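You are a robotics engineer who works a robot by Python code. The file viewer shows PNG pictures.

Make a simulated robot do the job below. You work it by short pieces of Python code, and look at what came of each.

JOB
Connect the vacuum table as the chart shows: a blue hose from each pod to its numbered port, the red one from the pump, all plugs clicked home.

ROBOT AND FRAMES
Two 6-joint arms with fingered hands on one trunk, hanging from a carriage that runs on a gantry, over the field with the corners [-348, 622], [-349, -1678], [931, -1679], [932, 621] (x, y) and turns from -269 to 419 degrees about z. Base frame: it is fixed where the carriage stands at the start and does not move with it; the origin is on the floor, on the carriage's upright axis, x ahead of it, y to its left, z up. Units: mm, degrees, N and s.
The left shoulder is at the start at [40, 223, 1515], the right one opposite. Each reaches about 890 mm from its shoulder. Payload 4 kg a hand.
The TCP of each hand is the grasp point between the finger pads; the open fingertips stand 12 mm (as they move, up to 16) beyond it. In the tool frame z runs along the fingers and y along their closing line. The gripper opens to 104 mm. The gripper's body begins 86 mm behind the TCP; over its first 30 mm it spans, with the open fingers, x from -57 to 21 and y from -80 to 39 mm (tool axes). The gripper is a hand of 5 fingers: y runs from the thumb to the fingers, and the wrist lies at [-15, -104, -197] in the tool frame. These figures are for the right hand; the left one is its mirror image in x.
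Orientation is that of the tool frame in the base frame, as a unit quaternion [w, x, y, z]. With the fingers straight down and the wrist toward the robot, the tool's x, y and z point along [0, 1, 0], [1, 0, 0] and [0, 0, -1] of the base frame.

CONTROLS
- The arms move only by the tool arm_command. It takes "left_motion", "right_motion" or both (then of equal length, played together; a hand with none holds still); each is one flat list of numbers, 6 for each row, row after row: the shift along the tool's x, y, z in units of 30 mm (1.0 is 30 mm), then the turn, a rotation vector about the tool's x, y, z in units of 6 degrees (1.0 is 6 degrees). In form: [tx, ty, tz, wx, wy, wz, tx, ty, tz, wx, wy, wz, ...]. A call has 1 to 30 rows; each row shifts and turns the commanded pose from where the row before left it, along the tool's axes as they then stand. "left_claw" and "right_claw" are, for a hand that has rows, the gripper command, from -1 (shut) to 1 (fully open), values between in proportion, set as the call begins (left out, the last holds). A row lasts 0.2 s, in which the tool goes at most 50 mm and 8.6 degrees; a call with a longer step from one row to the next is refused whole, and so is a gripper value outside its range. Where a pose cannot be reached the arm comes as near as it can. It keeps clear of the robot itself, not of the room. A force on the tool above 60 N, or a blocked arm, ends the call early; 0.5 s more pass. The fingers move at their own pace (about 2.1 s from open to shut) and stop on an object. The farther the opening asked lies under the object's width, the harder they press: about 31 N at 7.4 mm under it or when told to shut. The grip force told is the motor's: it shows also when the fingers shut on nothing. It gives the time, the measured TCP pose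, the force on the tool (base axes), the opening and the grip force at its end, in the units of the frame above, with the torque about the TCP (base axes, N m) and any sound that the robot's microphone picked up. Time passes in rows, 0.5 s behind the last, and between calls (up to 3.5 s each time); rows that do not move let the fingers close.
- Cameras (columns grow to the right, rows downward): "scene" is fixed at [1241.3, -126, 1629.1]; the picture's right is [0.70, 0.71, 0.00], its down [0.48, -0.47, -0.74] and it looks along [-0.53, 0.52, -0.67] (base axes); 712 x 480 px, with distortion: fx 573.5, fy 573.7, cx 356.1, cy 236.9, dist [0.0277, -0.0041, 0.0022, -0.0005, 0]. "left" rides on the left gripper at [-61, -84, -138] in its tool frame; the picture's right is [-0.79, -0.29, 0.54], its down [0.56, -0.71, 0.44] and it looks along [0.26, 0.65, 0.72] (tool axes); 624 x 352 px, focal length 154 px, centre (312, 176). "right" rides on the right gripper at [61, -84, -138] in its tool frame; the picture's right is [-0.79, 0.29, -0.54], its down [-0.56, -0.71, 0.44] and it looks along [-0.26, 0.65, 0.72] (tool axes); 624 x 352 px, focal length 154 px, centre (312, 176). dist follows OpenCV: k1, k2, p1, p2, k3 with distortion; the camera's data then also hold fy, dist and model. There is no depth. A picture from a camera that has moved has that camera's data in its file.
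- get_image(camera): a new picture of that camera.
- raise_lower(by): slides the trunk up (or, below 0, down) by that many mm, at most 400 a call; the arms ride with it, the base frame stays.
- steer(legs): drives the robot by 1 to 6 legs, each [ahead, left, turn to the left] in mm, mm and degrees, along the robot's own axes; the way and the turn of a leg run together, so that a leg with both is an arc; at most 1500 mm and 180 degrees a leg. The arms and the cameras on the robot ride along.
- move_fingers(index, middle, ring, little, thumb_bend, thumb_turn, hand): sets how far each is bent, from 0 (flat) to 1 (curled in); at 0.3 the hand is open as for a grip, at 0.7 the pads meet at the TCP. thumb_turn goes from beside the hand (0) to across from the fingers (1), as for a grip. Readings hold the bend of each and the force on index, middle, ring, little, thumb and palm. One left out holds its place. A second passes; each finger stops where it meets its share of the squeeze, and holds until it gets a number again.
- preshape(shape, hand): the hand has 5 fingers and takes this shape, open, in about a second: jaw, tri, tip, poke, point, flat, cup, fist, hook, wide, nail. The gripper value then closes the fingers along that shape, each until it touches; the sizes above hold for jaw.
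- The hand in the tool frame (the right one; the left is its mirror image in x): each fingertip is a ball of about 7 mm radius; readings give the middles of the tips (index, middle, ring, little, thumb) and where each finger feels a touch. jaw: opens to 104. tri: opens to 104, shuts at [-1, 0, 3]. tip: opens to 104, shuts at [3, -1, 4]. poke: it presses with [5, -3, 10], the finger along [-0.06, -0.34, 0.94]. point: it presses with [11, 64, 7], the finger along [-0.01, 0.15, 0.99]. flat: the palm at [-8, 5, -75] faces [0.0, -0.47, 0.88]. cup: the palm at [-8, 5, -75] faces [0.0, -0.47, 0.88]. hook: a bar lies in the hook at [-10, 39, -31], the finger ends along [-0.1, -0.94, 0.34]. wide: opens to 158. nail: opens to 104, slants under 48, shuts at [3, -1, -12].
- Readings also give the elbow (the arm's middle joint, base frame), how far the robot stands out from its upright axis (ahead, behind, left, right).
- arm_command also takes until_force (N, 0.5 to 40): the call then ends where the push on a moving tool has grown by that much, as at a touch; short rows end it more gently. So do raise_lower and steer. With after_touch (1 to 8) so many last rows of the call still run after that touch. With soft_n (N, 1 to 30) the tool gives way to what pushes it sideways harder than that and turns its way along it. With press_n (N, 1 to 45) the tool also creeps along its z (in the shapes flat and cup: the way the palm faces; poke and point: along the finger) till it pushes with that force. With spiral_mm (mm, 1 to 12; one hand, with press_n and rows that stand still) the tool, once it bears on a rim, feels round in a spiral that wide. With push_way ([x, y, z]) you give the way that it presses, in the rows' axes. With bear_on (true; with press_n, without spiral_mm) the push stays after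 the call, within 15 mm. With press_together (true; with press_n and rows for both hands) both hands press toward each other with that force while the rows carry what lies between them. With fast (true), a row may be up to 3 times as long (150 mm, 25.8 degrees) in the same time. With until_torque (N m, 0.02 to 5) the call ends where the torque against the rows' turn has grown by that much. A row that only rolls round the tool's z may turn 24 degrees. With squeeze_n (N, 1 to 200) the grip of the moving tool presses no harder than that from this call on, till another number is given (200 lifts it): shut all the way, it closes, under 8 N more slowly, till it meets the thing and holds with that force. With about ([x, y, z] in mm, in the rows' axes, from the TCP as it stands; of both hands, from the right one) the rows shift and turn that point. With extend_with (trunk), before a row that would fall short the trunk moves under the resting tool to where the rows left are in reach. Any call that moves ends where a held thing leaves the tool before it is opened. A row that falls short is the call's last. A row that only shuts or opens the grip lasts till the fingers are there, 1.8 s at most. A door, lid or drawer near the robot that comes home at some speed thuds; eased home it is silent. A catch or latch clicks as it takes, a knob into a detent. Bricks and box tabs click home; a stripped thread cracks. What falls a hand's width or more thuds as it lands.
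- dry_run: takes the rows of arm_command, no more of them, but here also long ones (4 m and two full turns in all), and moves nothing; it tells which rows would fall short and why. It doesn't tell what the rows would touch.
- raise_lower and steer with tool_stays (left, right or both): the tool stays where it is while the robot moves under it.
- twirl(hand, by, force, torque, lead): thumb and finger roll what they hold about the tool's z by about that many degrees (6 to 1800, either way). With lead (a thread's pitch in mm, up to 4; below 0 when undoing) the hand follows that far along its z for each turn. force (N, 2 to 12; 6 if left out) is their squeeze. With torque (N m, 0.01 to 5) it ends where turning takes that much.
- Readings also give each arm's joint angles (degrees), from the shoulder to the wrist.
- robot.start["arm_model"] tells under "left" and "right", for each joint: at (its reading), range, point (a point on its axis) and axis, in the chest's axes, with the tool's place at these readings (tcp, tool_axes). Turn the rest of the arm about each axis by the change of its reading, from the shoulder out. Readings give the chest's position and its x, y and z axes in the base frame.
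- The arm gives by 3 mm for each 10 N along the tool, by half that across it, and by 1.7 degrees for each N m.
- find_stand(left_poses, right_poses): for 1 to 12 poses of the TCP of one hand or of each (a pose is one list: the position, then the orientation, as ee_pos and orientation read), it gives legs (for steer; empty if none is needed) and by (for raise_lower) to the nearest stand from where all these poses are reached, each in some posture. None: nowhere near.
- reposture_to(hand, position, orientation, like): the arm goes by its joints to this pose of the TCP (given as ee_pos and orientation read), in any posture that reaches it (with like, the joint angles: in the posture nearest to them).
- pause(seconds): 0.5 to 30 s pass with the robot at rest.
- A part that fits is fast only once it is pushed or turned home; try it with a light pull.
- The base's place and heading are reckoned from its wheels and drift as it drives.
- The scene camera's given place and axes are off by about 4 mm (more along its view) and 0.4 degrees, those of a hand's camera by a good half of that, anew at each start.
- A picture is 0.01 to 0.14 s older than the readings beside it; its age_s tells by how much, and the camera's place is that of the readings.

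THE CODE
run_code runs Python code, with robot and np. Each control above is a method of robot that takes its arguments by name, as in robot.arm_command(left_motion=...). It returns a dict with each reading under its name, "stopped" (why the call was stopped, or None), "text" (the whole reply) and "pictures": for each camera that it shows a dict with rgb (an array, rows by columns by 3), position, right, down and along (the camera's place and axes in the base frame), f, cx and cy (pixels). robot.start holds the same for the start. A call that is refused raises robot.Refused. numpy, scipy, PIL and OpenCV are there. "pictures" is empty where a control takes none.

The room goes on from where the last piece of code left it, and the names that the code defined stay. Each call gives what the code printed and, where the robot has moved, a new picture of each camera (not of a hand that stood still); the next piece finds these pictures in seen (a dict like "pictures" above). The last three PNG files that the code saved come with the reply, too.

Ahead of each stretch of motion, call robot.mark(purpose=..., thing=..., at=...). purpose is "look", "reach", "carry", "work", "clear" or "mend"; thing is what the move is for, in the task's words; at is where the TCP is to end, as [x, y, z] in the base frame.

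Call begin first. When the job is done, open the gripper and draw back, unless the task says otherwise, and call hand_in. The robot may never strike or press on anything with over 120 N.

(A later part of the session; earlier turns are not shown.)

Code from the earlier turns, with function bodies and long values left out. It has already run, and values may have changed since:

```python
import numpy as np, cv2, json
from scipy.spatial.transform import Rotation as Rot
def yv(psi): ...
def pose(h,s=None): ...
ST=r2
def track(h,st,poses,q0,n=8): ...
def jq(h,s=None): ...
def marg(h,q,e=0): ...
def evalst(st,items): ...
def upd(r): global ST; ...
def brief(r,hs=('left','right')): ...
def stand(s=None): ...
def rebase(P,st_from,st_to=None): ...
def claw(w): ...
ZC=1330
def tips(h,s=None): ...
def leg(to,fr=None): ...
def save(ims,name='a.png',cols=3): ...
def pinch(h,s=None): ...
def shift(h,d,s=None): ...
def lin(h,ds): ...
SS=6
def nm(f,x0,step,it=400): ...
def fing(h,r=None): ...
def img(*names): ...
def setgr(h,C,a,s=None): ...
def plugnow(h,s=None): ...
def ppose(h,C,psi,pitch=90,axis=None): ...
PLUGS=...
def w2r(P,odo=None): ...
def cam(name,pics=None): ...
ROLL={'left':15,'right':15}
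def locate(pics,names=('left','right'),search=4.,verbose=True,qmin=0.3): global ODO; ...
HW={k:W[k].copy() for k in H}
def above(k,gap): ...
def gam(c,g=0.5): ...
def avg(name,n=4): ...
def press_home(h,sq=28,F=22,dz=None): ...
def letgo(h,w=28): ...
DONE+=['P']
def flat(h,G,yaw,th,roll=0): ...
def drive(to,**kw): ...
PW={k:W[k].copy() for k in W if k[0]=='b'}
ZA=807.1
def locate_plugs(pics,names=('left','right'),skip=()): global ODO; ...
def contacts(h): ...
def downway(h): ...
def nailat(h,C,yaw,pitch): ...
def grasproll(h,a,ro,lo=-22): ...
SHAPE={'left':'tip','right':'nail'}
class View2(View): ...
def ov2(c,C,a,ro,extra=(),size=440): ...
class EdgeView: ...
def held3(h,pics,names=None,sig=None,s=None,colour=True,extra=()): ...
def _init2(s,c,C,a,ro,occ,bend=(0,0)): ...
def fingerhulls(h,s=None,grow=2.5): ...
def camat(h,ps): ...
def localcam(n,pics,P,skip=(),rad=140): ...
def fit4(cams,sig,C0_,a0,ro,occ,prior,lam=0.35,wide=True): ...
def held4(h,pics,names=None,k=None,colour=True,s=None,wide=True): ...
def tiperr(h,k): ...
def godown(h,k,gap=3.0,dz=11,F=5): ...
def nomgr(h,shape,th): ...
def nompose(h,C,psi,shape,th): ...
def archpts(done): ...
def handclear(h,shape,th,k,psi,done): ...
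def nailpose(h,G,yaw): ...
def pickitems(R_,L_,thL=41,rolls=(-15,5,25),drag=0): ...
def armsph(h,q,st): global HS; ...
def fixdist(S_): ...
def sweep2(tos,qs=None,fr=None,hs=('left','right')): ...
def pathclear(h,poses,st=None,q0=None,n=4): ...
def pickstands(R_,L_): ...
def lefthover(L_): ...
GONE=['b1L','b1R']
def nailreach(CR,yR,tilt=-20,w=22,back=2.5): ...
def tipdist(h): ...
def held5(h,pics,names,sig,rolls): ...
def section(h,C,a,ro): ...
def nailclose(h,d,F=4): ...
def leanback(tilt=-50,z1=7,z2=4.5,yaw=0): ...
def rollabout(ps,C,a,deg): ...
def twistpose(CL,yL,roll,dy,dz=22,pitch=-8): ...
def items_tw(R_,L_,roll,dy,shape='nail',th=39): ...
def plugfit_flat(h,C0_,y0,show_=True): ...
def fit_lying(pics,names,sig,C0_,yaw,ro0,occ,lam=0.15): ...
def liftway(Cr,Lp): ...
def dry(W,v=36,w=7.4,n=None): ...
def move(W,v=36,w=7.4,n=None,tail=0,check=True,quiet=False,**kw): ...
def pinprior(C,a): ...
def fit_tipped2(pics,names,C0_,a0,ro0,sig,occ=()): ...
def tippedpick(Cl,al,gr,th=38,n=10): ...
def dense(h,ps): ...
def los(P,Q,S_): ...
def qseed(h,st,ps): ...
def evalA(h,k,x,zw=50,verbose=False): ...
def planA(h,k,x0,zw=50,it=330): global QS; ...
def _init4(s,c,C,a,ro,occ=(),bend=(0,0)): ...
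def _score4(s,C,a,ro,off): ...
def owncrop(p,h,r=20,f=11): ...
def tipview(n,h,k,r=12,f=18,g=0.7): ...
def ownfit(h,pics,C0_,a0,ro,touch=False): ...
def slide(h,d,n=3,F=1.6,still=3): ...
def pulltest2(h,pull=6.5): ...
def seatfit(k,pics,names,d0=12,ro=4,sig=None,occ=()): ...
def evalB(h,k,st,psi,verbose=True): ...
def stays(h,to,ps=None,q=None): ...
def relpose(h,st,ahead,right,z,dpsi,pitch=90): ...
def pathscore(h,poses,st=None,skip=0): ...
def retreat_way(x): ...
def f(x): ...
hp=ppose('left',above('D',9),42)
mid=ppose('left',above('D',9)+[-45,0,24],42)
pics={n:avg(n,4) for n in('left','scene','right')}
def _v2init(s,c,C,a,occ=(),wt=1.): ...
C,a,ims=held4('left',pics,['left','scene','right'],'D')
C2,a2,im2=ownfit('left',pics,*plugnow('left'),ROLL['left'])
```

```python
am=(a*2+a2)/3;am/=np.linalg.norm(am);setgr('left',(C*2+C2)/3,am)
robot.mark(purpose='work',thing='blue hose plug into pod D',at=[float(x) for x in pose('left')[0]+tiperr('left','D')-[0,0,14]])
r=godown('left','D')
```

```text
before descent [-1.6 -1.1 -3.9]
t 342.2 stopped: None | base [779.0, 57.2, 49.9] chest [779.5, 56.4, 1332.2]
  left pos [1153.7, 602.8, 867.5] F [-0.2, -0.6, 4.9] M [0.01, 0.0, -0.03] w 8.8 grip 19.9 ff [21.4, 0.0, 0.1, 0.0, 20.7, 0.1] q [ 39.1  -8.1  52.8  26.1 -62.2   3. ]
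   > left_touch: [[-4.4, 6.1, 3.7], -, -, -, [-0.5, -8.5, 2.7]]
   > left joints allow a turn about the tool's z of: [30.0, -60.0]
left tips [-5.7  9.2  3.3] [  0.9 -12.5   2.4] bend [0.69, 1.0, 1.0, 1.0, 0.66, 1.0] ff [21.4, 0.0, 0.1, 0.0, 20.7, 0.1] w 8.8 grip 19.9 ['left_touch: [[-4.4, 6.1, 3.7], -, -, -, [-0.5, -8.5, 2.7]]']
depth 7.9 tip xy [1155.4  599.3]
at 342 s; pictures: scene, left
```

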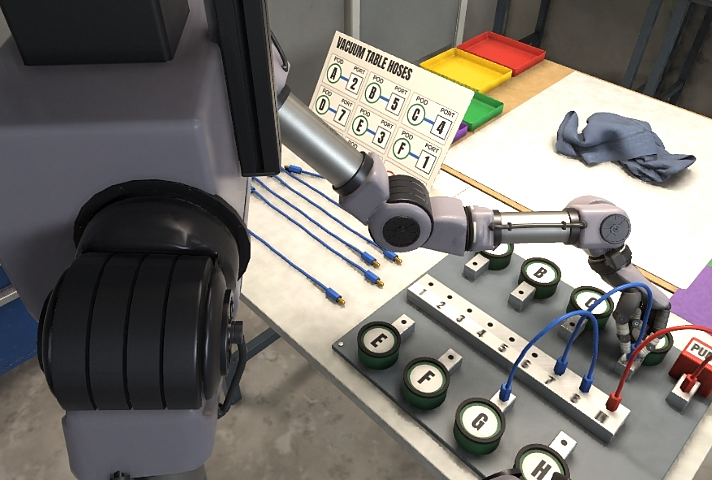

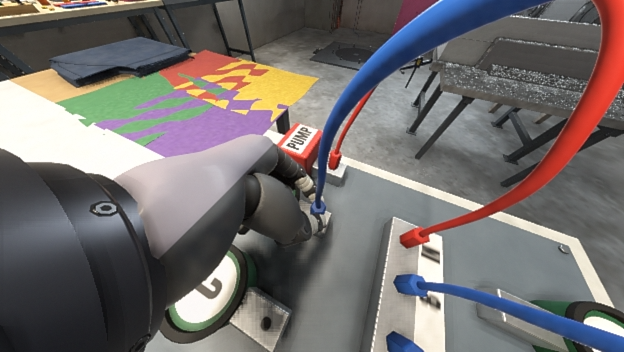

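```python
r=press_home('left',28,20)
print([l for l in r['text'].split('\n') if 'heard' in l or 'sound' in l])
```

```text
t 344.2 stopped: None | base [779.0, 57.2, 49.9] chest [779.6, 56.7, 1332.3]
  left pos [1156.6, 604.1, 859.3] F [-2.0, -4.1, 21.1] M [-0.12, 0.09, -0.03] w 8.2 grip 28.2 ff [26.8, 0.0, 0.1, 0.1, 31.2, 0.0] q [ 39.7  -7.9  50.1  27.1 -60.3   1.8]
   > left_touch: [[-4.9, 5.8, 3.5], -, -, -, [-1.5, -8.4, 3.1]]
   > left joints allow a turn about the tool's z of: [20.0, -60.0]
   > heard: snap
left tips [-5.7  8.7  2.8] [  0.6 -12.3   3.3] bend [0.7, 1.0, 1.0, 1.0, 0.65, 1.0] ff [26.8, 0.0, 0.1, 0.1, 31.2, 0.0] w 8.2 grip 28.2 ['left_touch: [[-4.9, 5.8, 3.5], -, -, -, [-1.5, -8.4, 3.1]]']
depth 16.0
['heard: snap']
at 344 s; pictures: scene, left
```

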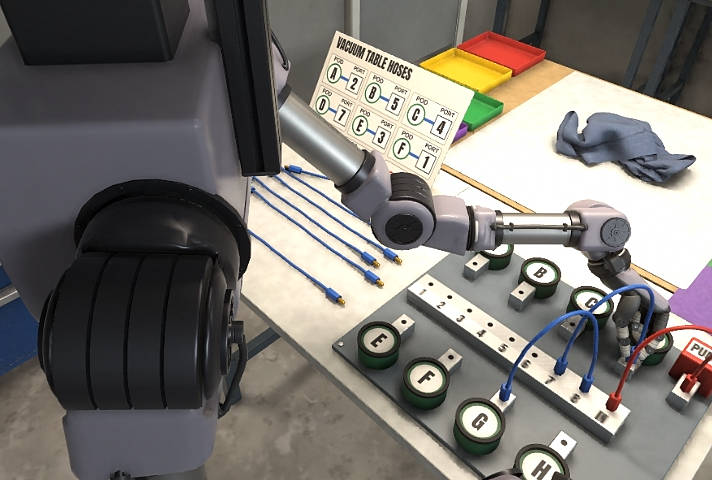

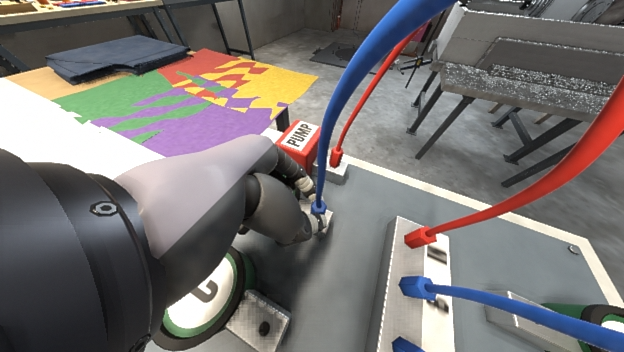

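```python
r=pulltest2('left')
print({k:np.round(v,1).tolist() for k,v in PW.items()});print(PLUGS)
```

```text
pull 16.8 mm: F [4.5, 1.6, -5.1] depth 16.0 -> 12.8 w 7.3 []
{'b1L': [279.2, 274.7, 807.1], 'b1R': [686.8, 291.2, 807.1], 'b2L': [253.8, 326.3, 807.1], 'b2R': [661.7, 325.8, 807.1], 'b3L': [277.9, 366.3, 807.1], 'b3R': [685.6, 365.7, 807.1], 'b5L': [296.6, 454.5, 807.1], 'b5R': [703.9, 452.7, 807.1], 'b6L': [254.4, 487.0, 807.1], 'b6R': [661.5, 486.4, 807.1], 'b7L': [278.6, 527.2, 807.1], 'b7R': [685.5, 526.2, 807.1], 'b8L': [235.9, 560.5, 807.1], 'b8R': [642.8, 568.5, 807.1]}
{'b1L': (278.8, 275.3, 180), 'b2L': (253.3, 326.8, 180), 'b3L': (277.5, 366.7, 180), 'b5L': (295.9, 454.2, 180), 'b6L': (254.3, 485.8, 180), 'b7L': (277.5, 526.1, 180), 'b8L': (234.7, 559.3, 180), 'b1R': (687, 291.7, 0), 'b2R': (661.8, 326.2, 0), 'b3R': (685.4, 366.3, 0), 'b5R': (703.6, 453.3, 0), 'b6R': (661, 486, 0), 'b7R': (685, 526, 0), 'b8R': (642, 567, 0)}
at 346 s; pictures: scene, left
```

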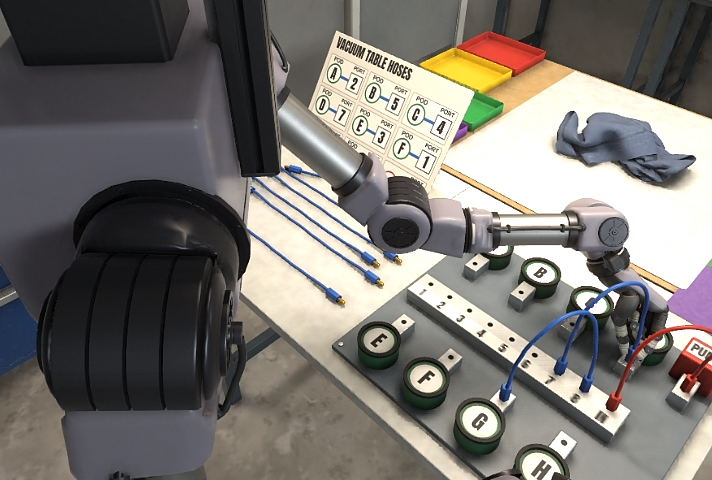

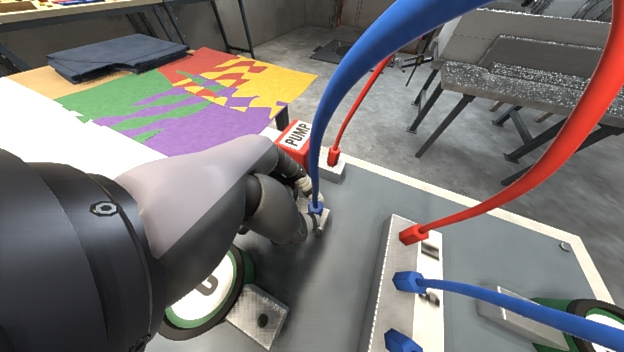

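```python
DONE.append('D');GONE+=['b2L','b2R']
def planS1(L_,R_,x0=None,th=38):
    it=items_tw(R_,L_,30,-20,'tip',th)
    f=lambda x:-evalst((x[0],x[1],x[2],ZC),it)[0]
    o=nm(f,x0 if x0 is not None else [L_[0]+197,L_[1]-635,89],[20,20,3],150);m,qs=evalst((*o.x,ZC),it);print(np.round(o.x,1),'margin %.1f'%m,[np.round(q) for q in qs]);return (*o.x,ZC),qs
L_,R_=PW['b3L'],PW['b3R']
S1,qs=planS1(L_,R_)
print(ZC,stand(),pose('right')[0],jq('right'),jq('left'))
```

```text
[ 482.7 -261.9   90.9] margin 4.0 [array([ 38., -15.,  14., -97., -61.,  63.]), array([ 24., -10.,  58., -27., -46.,  29.]), array([ 32., -11.,  53., -26., -63.,  24.]), array([ 43., -11.,  36., -26., -72.,  22.])]
1330 (778.3, 55.9, 50.02203517697325, 1330.2) [1253.5  266.1  923.2] [ -7.   11.1 121.5  24.6 -68.2  42. ] [ 38.7  -8.3  52.8  25.7 -62.1   3.1]
at 346 s; pictures: none, as the robot has not moved
```

```python
def planS1(L_,R_,x0=None,th=38):
    it=items_tw(R_,L_,30,-20,'tip',th)
    def f(x):
        m,qs=evalst((x[0],x[1],x[2],ZC),it);return -m+0.5*max(0,17-qs[0][2])
    o=nm(f,x0 if x0 is not None else [L_[0]+197,L_[1]-635,89],[20,20,3],150);m,qs=evalst((*o.x,ZC),it);print(np.round(o.x,1),'margin %.1f'%m,[np.round(q) for q in qs]);return (*o.x,ZC),qs
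S1,qs=planS1(L_,R_)
def prepick(S1,L_,R_,zl=95,near=60,zr=110):
    pl=nailat('left',(L_[0]-2,L_[1],ZA+zl),180,0);pr=flat('right',(R_[0]+5,R_[1]-near,ZA+zr),0,46)
    return rebase(pl,S1),rebase(pr,S1)
o=pose('left')[1]@np.array([0,0,-1.]);o[2]=0;o/=np.linalg.norm(o);print(o)
for near in(40,60,90):
    pl,pr=prepick(S1,L_,R_,near=near);print(near,pl[0],pr[0])
    wl=[shift('left',o*14+[0,0,26]),shift('left',o*50+[0,0,55]),pl]
    ql=pathclear('left',[pose('left')]+wl);qr=pathclear('right',[pose('right'),pr])
    sweep2(S1,{'left':ql,'right':qr})
```

```text
[ 512.7 -267.1   95.9] margin 4.4 [array([ 36., -14.,  17., -93., -64.,  62.]), array([ 30., -11.,  50., -26., -42.,  26.]), array([ 38., -13.,  43., -26., -58.,  22.]), array([ 54., -13.,  15., -27., -62.,  24.])]
[-0.5  0.9  0. ]
40 [1066.6  670.7  889.9] [1327.7  340.7  922.3]
 path left margin 2.1 arches [9, 7, 8, 9, 9, 15, 22, 30, 39, 52, 59, 44, 31] fixed [2, 2, 4, 8, 14, 24, 34, 45, 56, 53, 46, 39, 31] chart 300
 path right margin -8.5 arches [220, 190, 134, 61, 15] fixed [108, 111, 109, 109, 105] chart 532
 sweep left chart 53 arches [31, 83, 136, 191, 242, 290, 338, 386, 435, 484] min 31 fixed 32
 sweep right chart 292 arches [15, -26, -7, 0, 14, 0, 9, 56, 104, 154] min -26 fixed 52
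60 [1066.6  670.7  889.9] [1313.3  326.8  922.3]
 path left margin 2.1 arches [9, 7, 8, 9, 9, 15, 22, 30, 39, 52, 59, 44, 31] fixed [2, 2, 4, 8, 14, 24, 34, 45, 56, 53, 46, 39, 31] chart 300
 path right margin -9.9 arches [220, 191, 134, 63, 11] fixed [108, 110, 107, 106, 105] chart 527
 sweep left chart 53 arches [31, 83, 136, 191, 242, 290, 338, 386, 435, 484] min 31 fixed 32
 sweep right chart 307 arches [11, -18, -8, 13, 15, -6, 11, 59, 108, 158] min -19 fixed 54
90 [1066.6  670.7  889.9] [1291.8  305.9  922.3]
 path left margin 2.1 arches [9, 7, 8, 9, 9, 15, 22, 30, 39, 52, 59, 44, 31] fixed [2, 2, 4, 8, 14, 24, 34, 45, 56, 53, 46, 39, 31] chart 300
 path right margin -50.0 arches [220, 192, 135, 72, 21] fixed [108, 109, 105, 107, 101] chart 530
 sweep left chart 53 arches [31, 83, 136, 191, 242, 290, 338, 386, 435, 484] min 31 fixed 32
 sweep right chart 336 arches [21, 3, 3, 34, 17, -3, 8, 54, 103, 152] min -4 fixed 57
at 346 s; pictures: none, as the robot has not moved
```

```python
it=items_tw(R_,L_,30,-20,'tip',38)
for st in[(482.7,-261.9,90.9),(490,-258,92),(495,-260,93),(500,-258,93),(500,-262,94),(505,-262,95)]:
    m,qs=evalst((*st,ZC),it);print(st,'%.1f'%m,[np.round(q).tolist() for q in (qs[0],qs[3])])
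S1=(497,-260,93.3,ZC)
pl,pr=prepick(S1,L_,R_,zl=105)
wl=[shift('left',o*14+[0,0,26]),shift('left',o*45+[-10,0,55]),pl]
ql=pathclear('left',[pose('left')]+wl)
sweep2(S1,{'left':ql})
print(leg(S1))
```

```text
(482.7, -261.9, 90.9) 3.9 [[38.0, -15.0, 14.0, -97.0, -61.0, 63.0], [43.0, -11.0, 36.0, -26.0, -72.0, 22.0]]
(490, -258, 92) 2.6 [[35.0, -16.0, 19.0, -96.0, -62.0, 61.0], [43.0, -12.0, 36.0, -26.0, -72.0, 21.0]]
(495, -260, 93) 2.9 [[35.0, -15.0, 19.0, -95.0, -62.0, 61.0], [45.0, -12.0, 33.0, -27.0, -71.0, 21.0]]
(500, -258, 93) 2.4 [[35.0, -16.0, 19.0, -95.0, -62.0, 61.0], [44.0, -12.0, 34.0, -26.0, -71.0, 20.0]]
(500, -262, 94) 3.3 [[35.0, -15.0, 19.0, -94.0, -63.0, 61.0], [47.0, -12.0, 28.0, -27.0, -69.0, 22.0]]
(505, -262, 95) 3.1 [[35.0, -15.0, 20.0, -94.0, -63.0, 60.0], [48.0, -13.0, 25.0, -27.0, -67.0, 22.0]]
 path left margin 1.5 arches [9, 7, 8, 9, 9, 14, 21, 28, 37, 55, 69, 56, 45] fixed [2, 2, 4, 8, 14, 23, 33, 44, 55, 56, 52, 46, 41] chart 295
 sweep left chart 62 arches [45, 97, 150, 203, 251, 297, 345, 392, 440, 489] min 46 fixed 42
 sweep right chart 406 arches [220, 183, 149, 113, 81, 57, 53, 76, 113, 153] min 54 fixed 77
[-397.75212482500666, 171.67104199745296, 43.27796482302675]
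at 346 s; pictures: none, as the robot has not moved
```

```python
S1=(500,-263,94,ZC)
pl,pr=prepick(S1,L_,R_,zl=105)
robot.mark(purpose='clear',thing='blue hose plug in pod D',at=[float(x) for x in pl[0]])
o=letgo('left',25)
wl=[shift('left',o*14+[0,0,26]),shift('left',o*45+[-10,0,55]),pl]
move({'left':wl})
sweep2(S1)
pics=img('scene','left');save([pics['scene']['rgb'],pics['left']['rgb']],cols=2)
```

```text
open 23.4 347.9
t 350.1 stopped: None | base [779.0, 57.2, 49.9] chest [777.9, 55.9, 1330.3]
  left pos [1052.9, 670.3, 904.4] F [0.3, 0.8, -0.5] M [0.04, 0.01, -0.04] w 23.4 grip 0.1 ff [0.0, 0.0, 0.0, 0.1, 0.0, 0.0] q [ 27.  -13.6  74.8 -22.6 -62.6  17.1]
   > left joints allow a turn about the tool's z of: [100.0, 0.0]
 sweep left chart 63 arches [42, 93, 146, 200, 250, 296, 344, 392, 440, 488] min 42 fixed 45
 sweep right chart 406 arches [220, 183, 149, 112, 80, 56, 53, 77, 115, 154] min 54 fixed 76
at 350 s; pictures: scene, left, a.png
```

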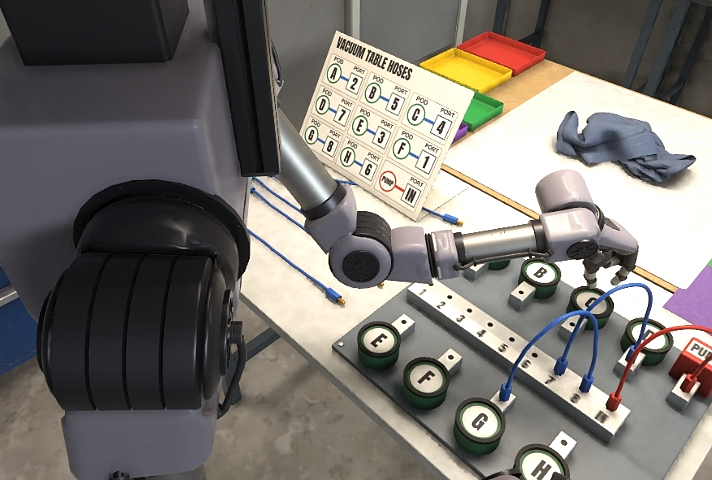

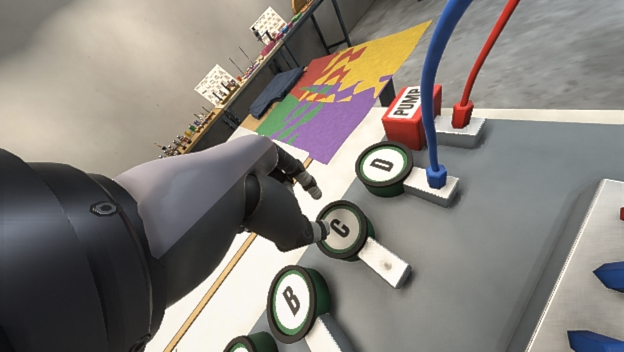

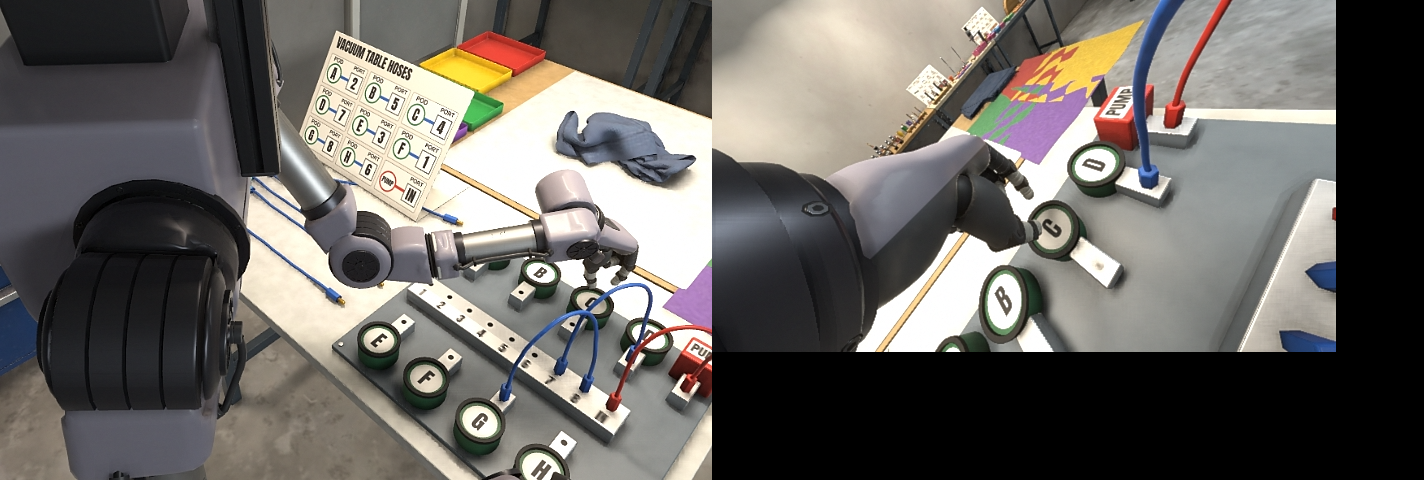

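```python
robot.mark(purpose='reach',thing='blue hose for pod H, left plug',at=[float(L_[0]),float(L_[1]),ZA])
drive(S1)
upd(robot.preshape(shape='nail',hand='left'));SHAPE['left']='nail'
upd(robot.preshape(shape='tip',hand='right'));SHAPE['right']='tip'
pics={n:avg(n,2) for n in('left','right','scene')}
locate_plugs(pics,skip=GONE)
print(pose('left')[0],pose('right')[0],ST['left_gripper_width'],ST['right_gripper_width'])
save([pics['scene']['rgb'],pics['left']['rgb'],pics['right']['rgb']],cols=2)
```

```text
t 353.0 stopped: None | base [510.8, -265.3, 94.9] chest [508.5, -266.8, 1330.4]
[ 508.5 -266.8   94.8 1330.4]
ODO [-1.28, 1.82, -0.02] lb3L(-0.5,3.4) lb5L(0.2,-0.2) lb6L(0.5,-0.3) lb7L(0.3,-0.3) lb8L(0.3,-0.7) rb6R(-2.3,1.0)
[271.8 362.1 904.3] [697.6 216.5 921.6] 102.0 92.4
at 355 s; pictures: scene, right, left, a.png
```

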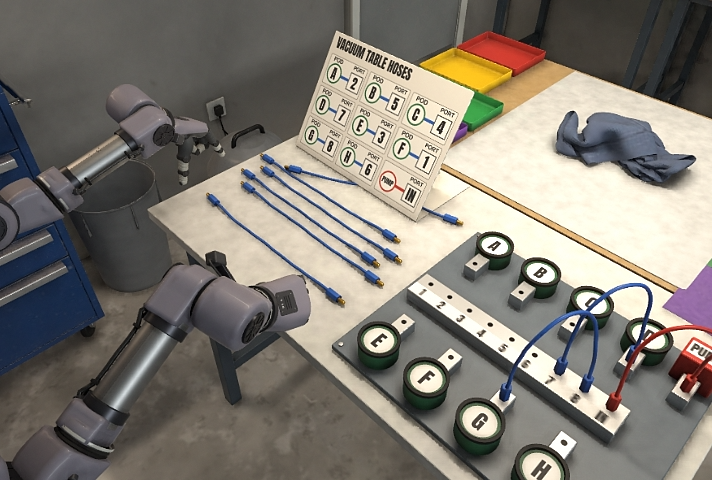

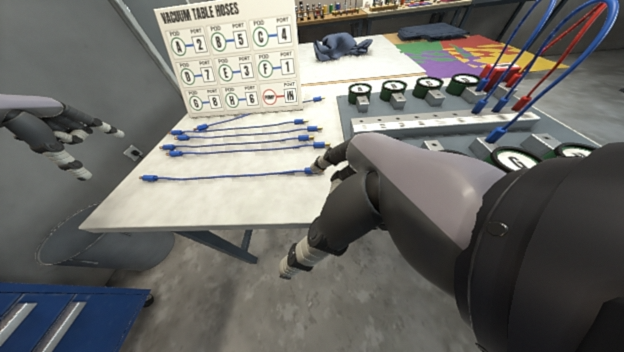

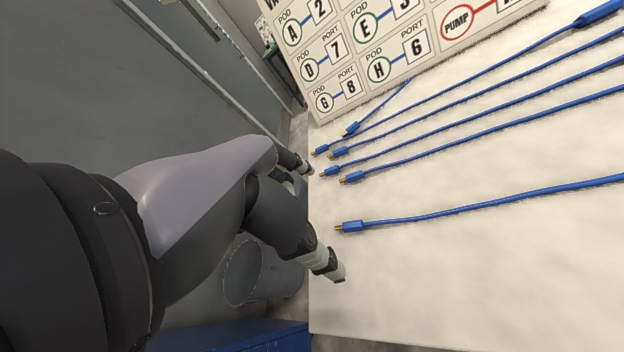

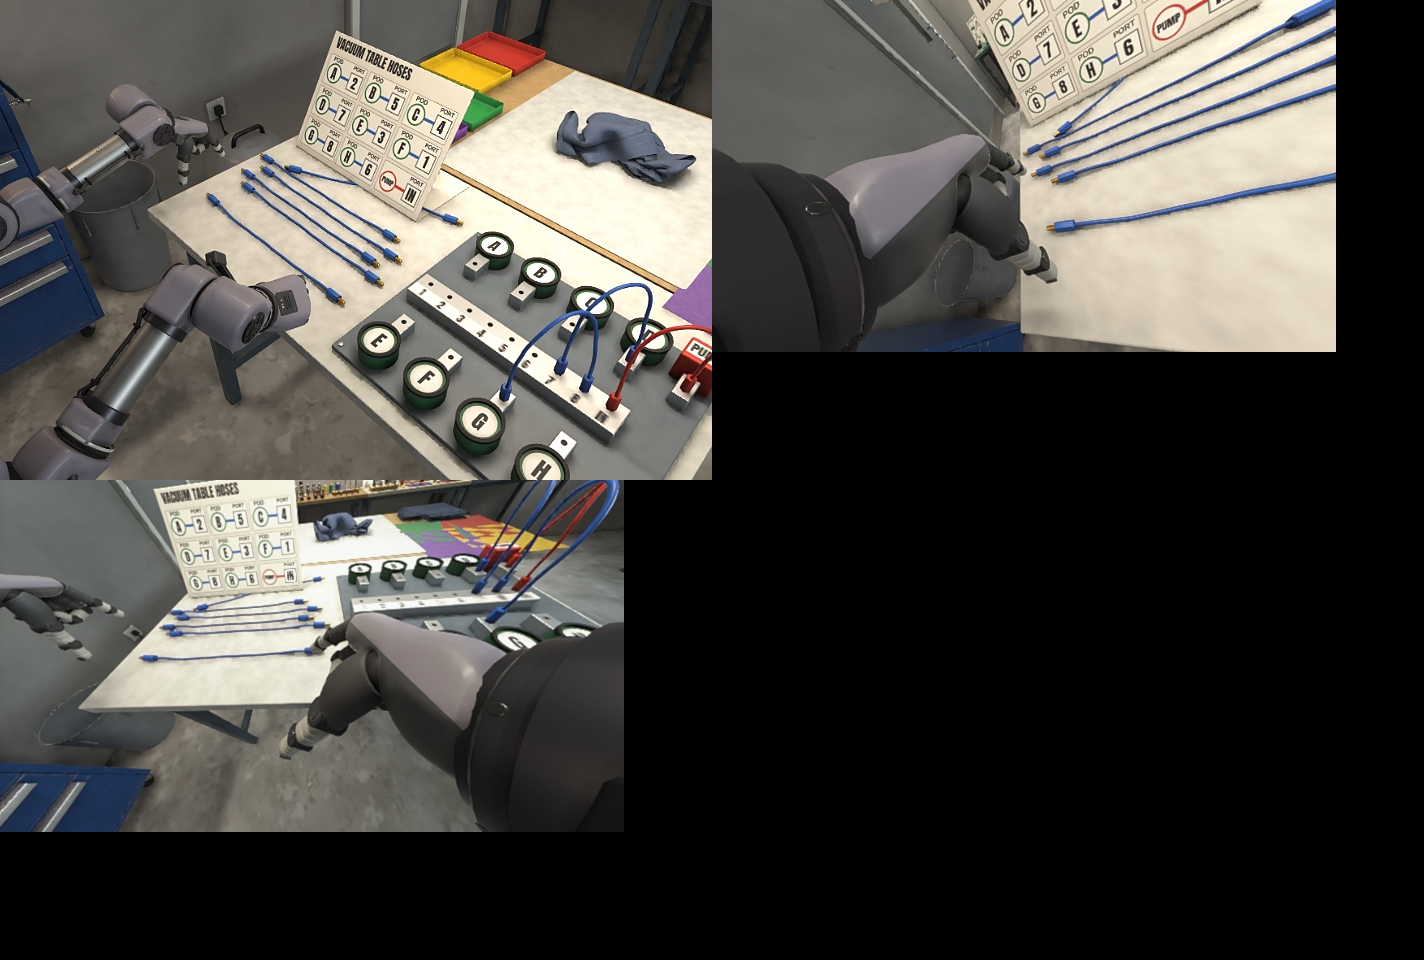

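```python
CL=w2r(PW['b3L'])+[-0.5,3,0];CR=w2r(PW['b3R'])
hl=nailat('left',CL+yv(180)*3.5+[0,0,20],180,0);hr=flat('right',(CR[0]+2,CR[1]-4,850),0,40)
pathclear('right',[pose('right'),hr]);pathclear('left',[pose('left'),hl])
move({'left':[hl],'right':[hr]},left_claw=claw(22),right_claw=claw(25),tail=1)
CL,yL=plugfit_flat('left',CL,180)
```

```text
path right margin -5.8 arches [306, 306, 313, 328, 349] fixed [97, 79, 61, 43, 26] chart 245
 path left margin 1.5 arches [681, 678, 675, 673, 672] fixed [92, 70, 48, 25, 3] chart 232
Traceback (most recent call last):
  File "code216", line 4, in <module>
    move({'left':[hl],'right':[hr]},left_claw=claw(22),right_claw=claw(25),tail=1)
    ~~~~^^^^^^^^^^^^^^^^^^^^^^^^^^^^^^^^^^^^^^^^^^^^^^^^^^^^^^^^^^^^^^^^^^^^^^^^^^
  File "code176", line 5, in move
    if 'fall short' in t: raise RuntimeError(t[:500])
                          ^^^^^^^^^^^^^^^^^^^^^^^^^^^
RuntimeError: right hand would fall short: row 6, 7, 8, 9, 10, 11, 12, 13, 14 (row 6: the arm would meet the robot's body; short by 6.0 mm and 3.0 degrees; another posture of the arm reaches the last pose; with extend_with the robot looks for a place from which the rows are in reach)
left fingertips at the last pose, as now bent (base frame): [[266.0, 426.0, 814.0], [262.0, 361.0, 862.0], [248.0, 351.0, 868.0], [233.0, 345.0, 875.0], [287.0, 313.0, 809.0]]
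right fingertips at the last pose, as now bent (base
at 355 s; pictures: scene
```

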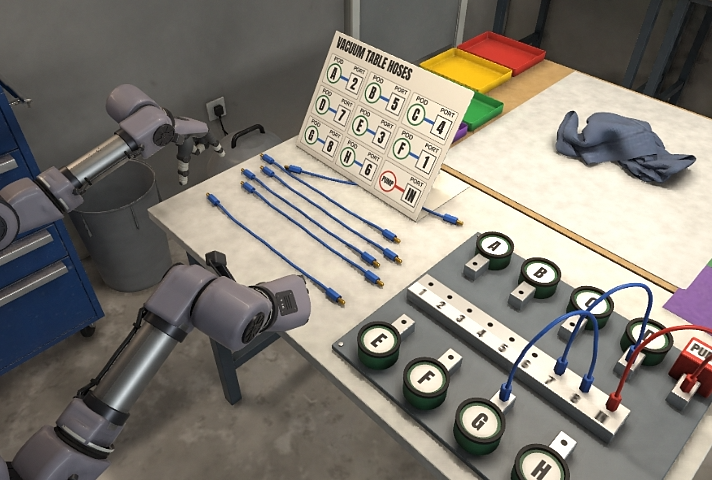

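```python
st=stand()
t=track('right',st,[pose('right'),hr],jq('right'),8)
for q in t: print(np.round(q[:6]),'%.1f'%marg('right',q[:6],q[6]))
def blend(p0,p1,s,d=(0,0,0),sr=None):
    sr=s if sr is None else sr
    return p0[0]+(p1[0]-p0[0])*s+np.array(d,float),Rot.from_rotvec(sr*Rot.from_matrix(p1[1]@p0[1].T).as_rotvec()).as_matrix()@p0[1]
for z in(830,840,850):
  for th in(38,44,50,56):
    p=flat('right',(CR[0]+2,CR[1]-4,z),0,th);print(z,th,'%.1f'%evalst(st,[('right',[p],[35,-15,19,-94,-63,61])])[0],end=' | ')
  print()
```

```text
[ -7.  11. 121.  25. -68.  42.] 11.4
[ -1.   2. 117.  10. -75.  33.] 13.3
[  3.  -6. 112.  -4. -76.  25.] 6.8
[  7. -12. 104. -19. -73.  19.] 0.8
[ 10. -16.  95. -33. -68.  18.] -3.1
[ 13. -18.  84. -47. -63.  21.] -5.3
[ 17. -18.  72. -61. -60.  27.] -5.8
[ 21. -18.  58. -75. -60.  36.] -4.2
[ 28. -16.  40. -88. -62.  46.] -1.0
830 38 0.7 | 830 44 -0.2 | 830 50 -0.7 | 830 56 -0.8 | 
840 38 -0.0 | 840 44 -0.8 | 840 50 -1.2 | 840 56 -1.2 | 
850 38 -0.7 | 850 44 -1.4 | 850 50 -1.7 | 850 56 -1.7 |
at 355 s; pictures: none, as the robot has not moved
```

```python
def rightway(hr,x0=(60,20,0,0.3)):
    p0=pose('right')
    def f(x):
        m,ar,fx,q=pathscore('right',[p0,blend(p0,hr,0.55,x[:3],np.clip(x[3],0,1)),hr]);return -min(m,2.5)+0.2*max(0,14-fx)+0.2*max(0,40-ar)+0.004*np.linalg.norm(x[:3])
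    o=nm(f,x0,[25,25,20,0.2],90);w=blend(p0,hr,0.55,o.x[:3],np.clip(o.x[3],0,1));print(np.round(o.x,2),pathscore('right',[p0,w,hr]));return [w,hr]
for dx in(10,20,30):
  for z in(832,842):
    p=flat('right',(CR[0]+dx,CR[1],z),0,38);m,q=evalst(st,[('right',[p],[35,-15,19,-94,-63,61])]);print(dx,z,'%.1f'%m,np.round(q[0]),'fix %.0f'%fixdist(armsph('right',q[0],st)))
hr=flat('right',(CR[0]+18,CR[1],838),0,38)
wr=rightway(hr)
```

```text
10 832 1.5 [ 31. -15.  31. -91. -62.  52.] fix 9
10 842 0.8 [ 30. -15.  35. -90. -62.  49.] fix 19
20 832 2.0 [ 30. -14.  33. -90. -62.  51.] fix 9
20 842 1.3 [ 29. -14.  36. -89. -62.  48.] fix 19
30 832 2.6 [ 29. -13.  34. -89. -61.  50.] fix 9
30 842 1.9 [ 29. -14.  38. -88. -61.  47.] fix 19
[ 43.9  44.6 -12.7  -0. ] (np.float64(1.471332882889481), np.float64(208.1914431372202), np.float64(14.892593125623875), array([ 29.8, -14.4,  34.5, -89.7, -61.8,  49.6]))
at 355 s; pictures: none, as the robot has not moved
```

```python
move({'left':[hl],'right':wr},left_claw=claw(22),right_claw=claw(25),tail=1)
CL,yL=plugfit_flat('left',CL,180)
```

```text
t 359.0 stopped: None | base [510.7, -265.6, 94.9] chest [508.4, -266.9, 1330.5]
  left pos [269.5, 369.1, 814.6] F [0.9, 0.4, -0.6] M [0.01, -0.02, 0.01] w 22.0 grip 0.0 ff [0.0, 0.1, 0.0, 0.0, 0.0, 0.0] q [ 27.9 -11.1  56.6 -24.1 -46.4  24.1]
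  right pos [703.3, 363.0, 843.8] F [0.3, 0.1, 0.2] M [-0.05, 0.0, 0.03] w 28.1 grip 0.1 ff [0.1, 0.1, 0.0, 0.1, 0.1, 0.1] q [ 29.8 -14.5  34.4 -90.  -62.1  49.7]
   > left joints allow a turn about the tool's z of: [70.0, -60.0]
   > right joints allow a turn about the tool's z of: [20.0, -90.0]
plug [278.7 367.8 807.1] 175.5 tips mid [273.2 367.8 827.5]
at 359 s; pictures: scene, right, left, a.png
```

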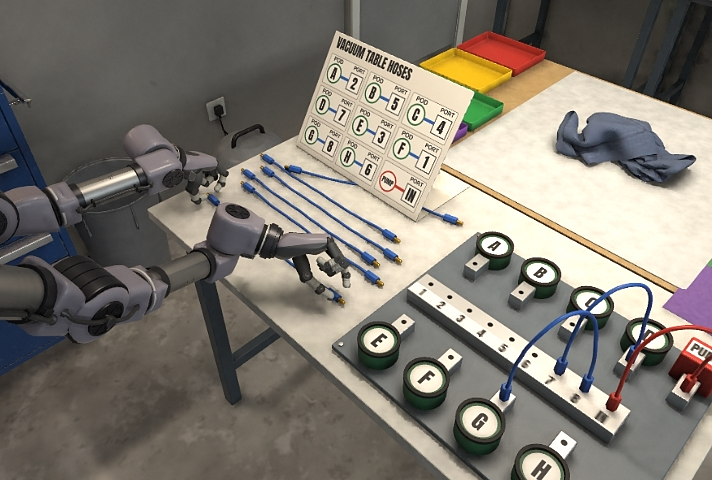

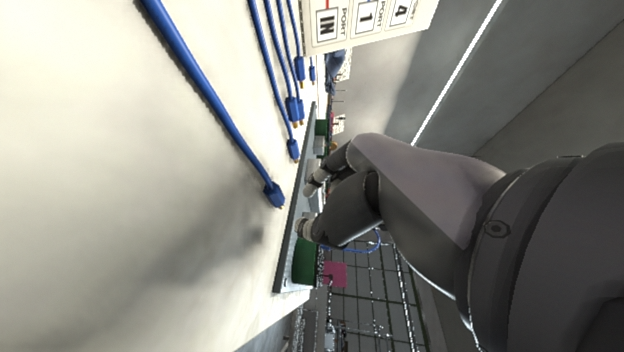

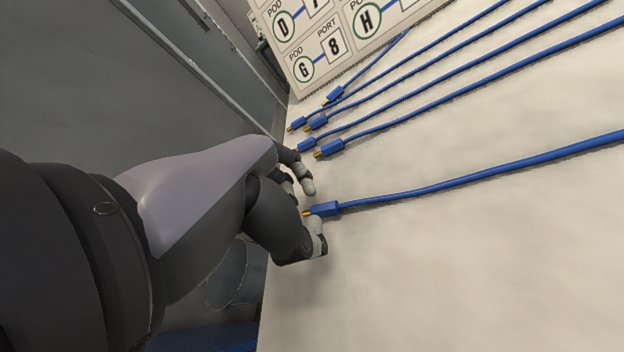

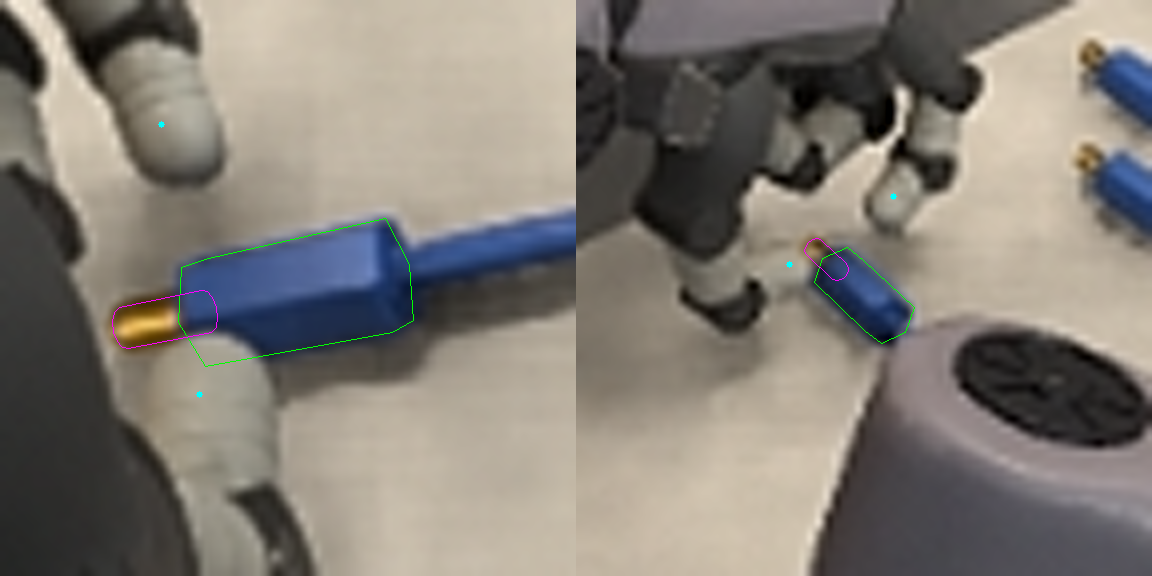

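```python
def nailclose(h,d,F=4):
    dz=tips(h)[0][2]-807.0
    r=upd(robot.arm_command(**{h+'_motion':lin(h,[(d[0],d[1],-dz*0.42),(0,0,-dz*0.38)]+[(0,0,0)]*3)},press_n=F,push_way=downway(h)))
    print('F',r[h+'_contact_force'],np.round(tips(h)[[0,4]],1).tolist(),r[h+'_finger forces'],r['time_s'])
    if tips(h)[0][2]>810.5: print('not down');return
    r=upd(robot.arm_command(**{h+'_motion':[0.]*6*6,h+'_claw':-1},squeeze_n=5,press_n=F,push_way=downway(h)));brief(r,[h]);fing(h);contacts(h);print(tips(h)[[0,4]],'dist %.1f'%tipdist(h))
G=CL+3.5*yv(yL);d=G-tips('left')[[0,4]].mean(0)
nailclose('left',d)
pics={'left':avg('left',2)};save([owncrop(pics,'left',r=30,f=9)])
```

```text
F [0.5, -1.4, 5.1] [[273.6, 386.7, 809.0], [277.6, 349.8, 807.6]] [0.1, 0.0, 0.0, 0.0, 4.6, 0.1] 360.1
t 362.1 stopped: None | base [510.6, -265.6, 94.9] chest [508.3, -266.7, 1330.4]
  left pos [272.0, 369.0, 794.9] F [-0.3, 0.2, 2.0] M [-0.02, -0.02, 0.0] w 12.5 grip 4.9 ff [4.2, 0.1, 0.0, 0.0, 6.9, 0.1] q [ 28.7 -10.8  51.2 -25.6 -42.3  26.7]
   > left_touch: [[-4.9, 5.9, -11.8], -, -, -, [-1.8, -14.0, -10.7]]
   > left joints allow a turn about the tool's z of: [70.0, -50.0]
left tips [ -6.7  10.6 -11.9] [ -0.4 -16.3 -14. ] bend [0.74, 1.0, 1.0, 1.0, 0.5, 1.0] ff [4.2, 0.1, 0.0, 0.0, 6.9, 0.1] w 12.5 grip 4.9 ['left_touch: [[-4.9, 5.9, -11.8], -, -, -, [-1.8, -14.0, -10.7]]']
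span 20.2 idx n [-0.4 -5.  -0.4] thumb n [ 0.7  2.8 -3.1] pts [275.  375.3 807.1] [277.6 355.4 804.8]
[[275.5 380.3 807.5]
 [276.9 352.6 807.9]] dist 27.7
at 362 s; pictures: scene, left, a.png
```

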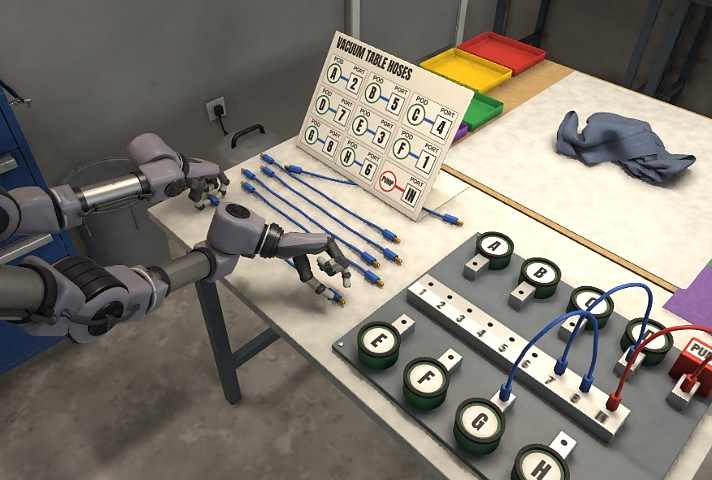

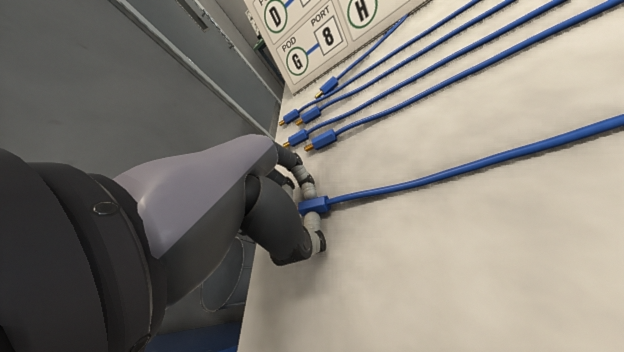

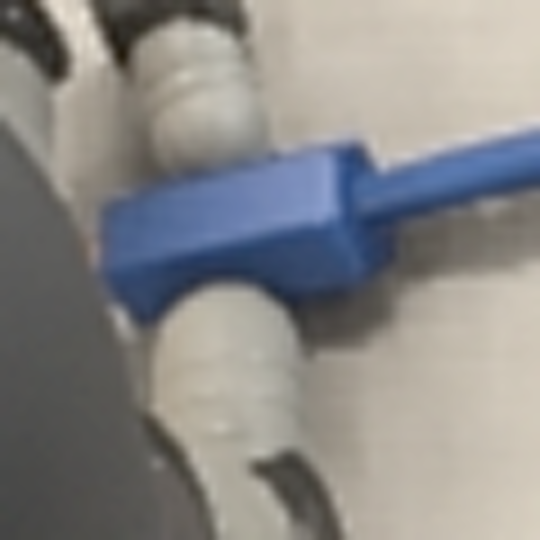

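```python
GL=np.array([G[0],G[1],ZA]);yH=178
robot.mark(purpose='work',thing='blue hose, left plug: roll the hose',at=[float(GL[0]),float(GL[1]-20),ZA+22])
wl=[nailat('left',GL+[0,0,9],180,-2),twistpose(GL,yH,12,-8,18,-6),twistpose(GL,yH,31,-20,22,-8)]
pathclear('left',[pose('left')]+wl)
move({'left':wl},v=14,w=4.5,tail=1);print('dist %.1f'%tipdist('left'))
pics={n:avg(n,3) for n in('right','scene','left')}
Cr,ar,ror,ims=fit_lying(pics,['right','scene'],[0.3,1.0],CR,0,25,fingerhulls('right'))
print('grasp roll',grasproll('right',ar,ror))
save(ims+[owncrop(pics,'left',r=30,f=8)])
```

```text
path left margin 4.2 arches [671, 670, 669, 668, 667, 664, 660, 657, 654, 651, 648, 645, 642] fixed [-16, -14, -12, -9, -7, -4, -3, -2, -1, -1, -2, -3, -5] chart 229
t 364.4 stopped: None | base [510.6, -265.7, 94.9] chest [508.5, -267.2, 1330.4]
  left pos [271.3, 343.1, 816.0] F [-0.3, 0.0, -0.5] M [0.02, 0.02, 0.0] w 11.9 grip 5.3 ff [4.0, 0.0, 0.1, 0.0, 3.8, 0.1] q [ 54.8 -11.8  12.6 -26.  -61.7  22.2]
   > left_touch: [[-5.0, 5.9, -10.6], -, -, -, [-2.2, -10.7, -11.9]]
   > left joints allow a turn about the tool's z of: [20.0, 0.0]
dist 27.5
fit C [681.8 368.5 807.8] axis [100.   6.  -1.] roll 29 offs [ 0.  -0.  -0.   0.6] score 310 | alts [(179, [-0.3, 0.5, -0.1]), (105, [3.7, -0.3, -0.8]), (158, [0.9, 0.1, -0.6]), (171, [0.5, 1.3, -0.4])]
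grasp roll -1.4233012506438172
at 364 s; pictures: scene, left, a.png
```

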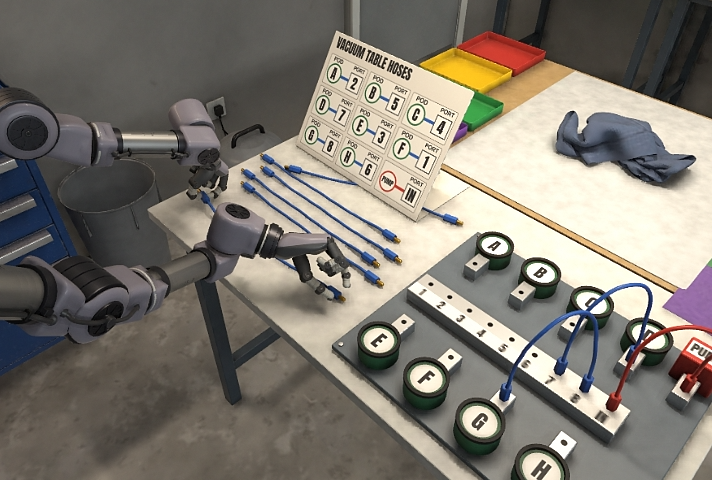

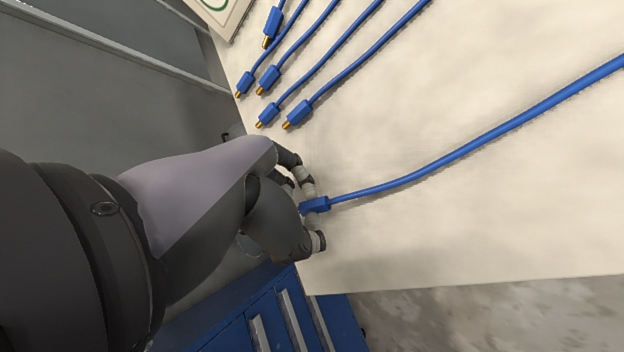

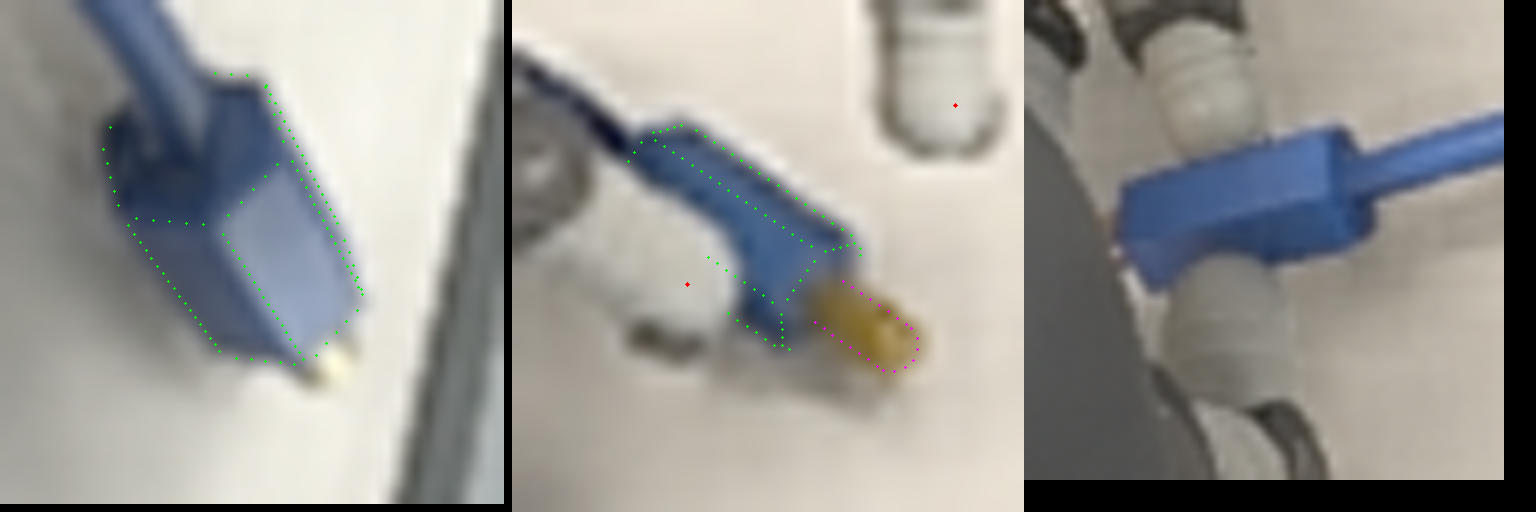

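```python
def flatpick(Cr,ar,gr=0,th=38,z=809.3):
    yaw=np.degrees(np.arctan2(ar[1],ar[0]));a=yv(yaw);G=Cr-3.5*a;G[2]=z;gp=flat('right',G,yaw,th,gr)
    robot.mark(purpose='reach',thing='blue hose, right plug',at=[float(x) for x in gp[0]])
    way=[(gp[0]+[3,0,14],gp[1]),(gp[0]+[0,0,2.0],gp[1])];pathclear('right',[pose('right')]+way)
    move({'right':way},n=6,quiet=True);e=G-pinch('right');print('err',e,np.round(tips('right')[[0,4]],1).tolist(),ST['right_gripper_width'],ST['right_contact_force'])
    if np.linalg.norm(ST['right_contact_force'])>4 or np.linalg.norm(e)>6: print('check');return
    r=upd(robot.arm_command(right_motion=lin('right',[e*0.9]+[(0,0,0)]*4),right_claw=-1,squeeze_n=16));brief(r,['right']);fing('right');contacts('right');print(pinch('right')-G,'dist %.1f'%tipdist('right'))
    setgr('right',pinch('right')+3.5*a-[0,0,pinch('right')[2]-808.2],a)
flatpick(Cr,ar)
pics={n:avg(n,2) for n in('right','scene')};C,a=plugnow('right');ROLL['right']=ror
save([ov2(gam(cam(n,pics),0.75),C,a,ror,tips('right')[[0,4]]) for n in('right','scene')])
```

```text
path right margin 1.2 arches [335, 341, 348, 354, 361, 362, 363, 364, 365] fixed [15, 11, 7, 4, 0, -2, -5, -8, -11] chart 230
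err [-0.1 -0.5 -2.9] [[678.5, 388.8, 812.5], [679.2, 347.6, 811.4]] 28.1 [-0.5, 0.6, 0.0]
t 367.6 stopped: None | base [510.7, -265.6, 94.9] chest [508.5, -267.0, 1330.4]
  right pos [677.5, 368.3, 812.7] F [0.7, -0.5, 0.3] M [-0.02, -0.01, 0.02] w 14.0 grip 16.0 ff [11.6, 0.0, 0.1, 0.1, 11.6, 0.0] q [ 33.7 -14.7  21.5 -95.4 -59.6  59.5]
   > left_touch: [[-4.6, 6.4, -10.4], -, -, -, [-2.0, -10.8, -11.3]]
   > right_touch: [[4.9, 8.1, 3.2], -, -, -, [0.4, -5.3, 2.3]]
   > right joints allow a turn about the tool's z of: [0.0, -80.0]
right tips [ 6.9 13.1  3.9] [-1.  -9.8  2.4] bend [0.66, 0.95, 0.97, 0.97, 0.65, 1.0] ff [11.6, 0.0, 0.1, 0.1, 11.6, 0.0] w 14.0 grip 16.0 ['right_touch: [[4.9, 8.1, 3.2], -, -, -, [0.4, -5.3, 2.3]]']
span 14.2 idx n [ 0.3 -5.3  1.1] thumb n [-0.6  4.7 -0.2] pts [677.6 377.3 808.4] [678.7 363.3 810. ]
[ 0.   0.1 -1.5] dist 24.3
at 368 s; pictures: scene, right, a.png
```

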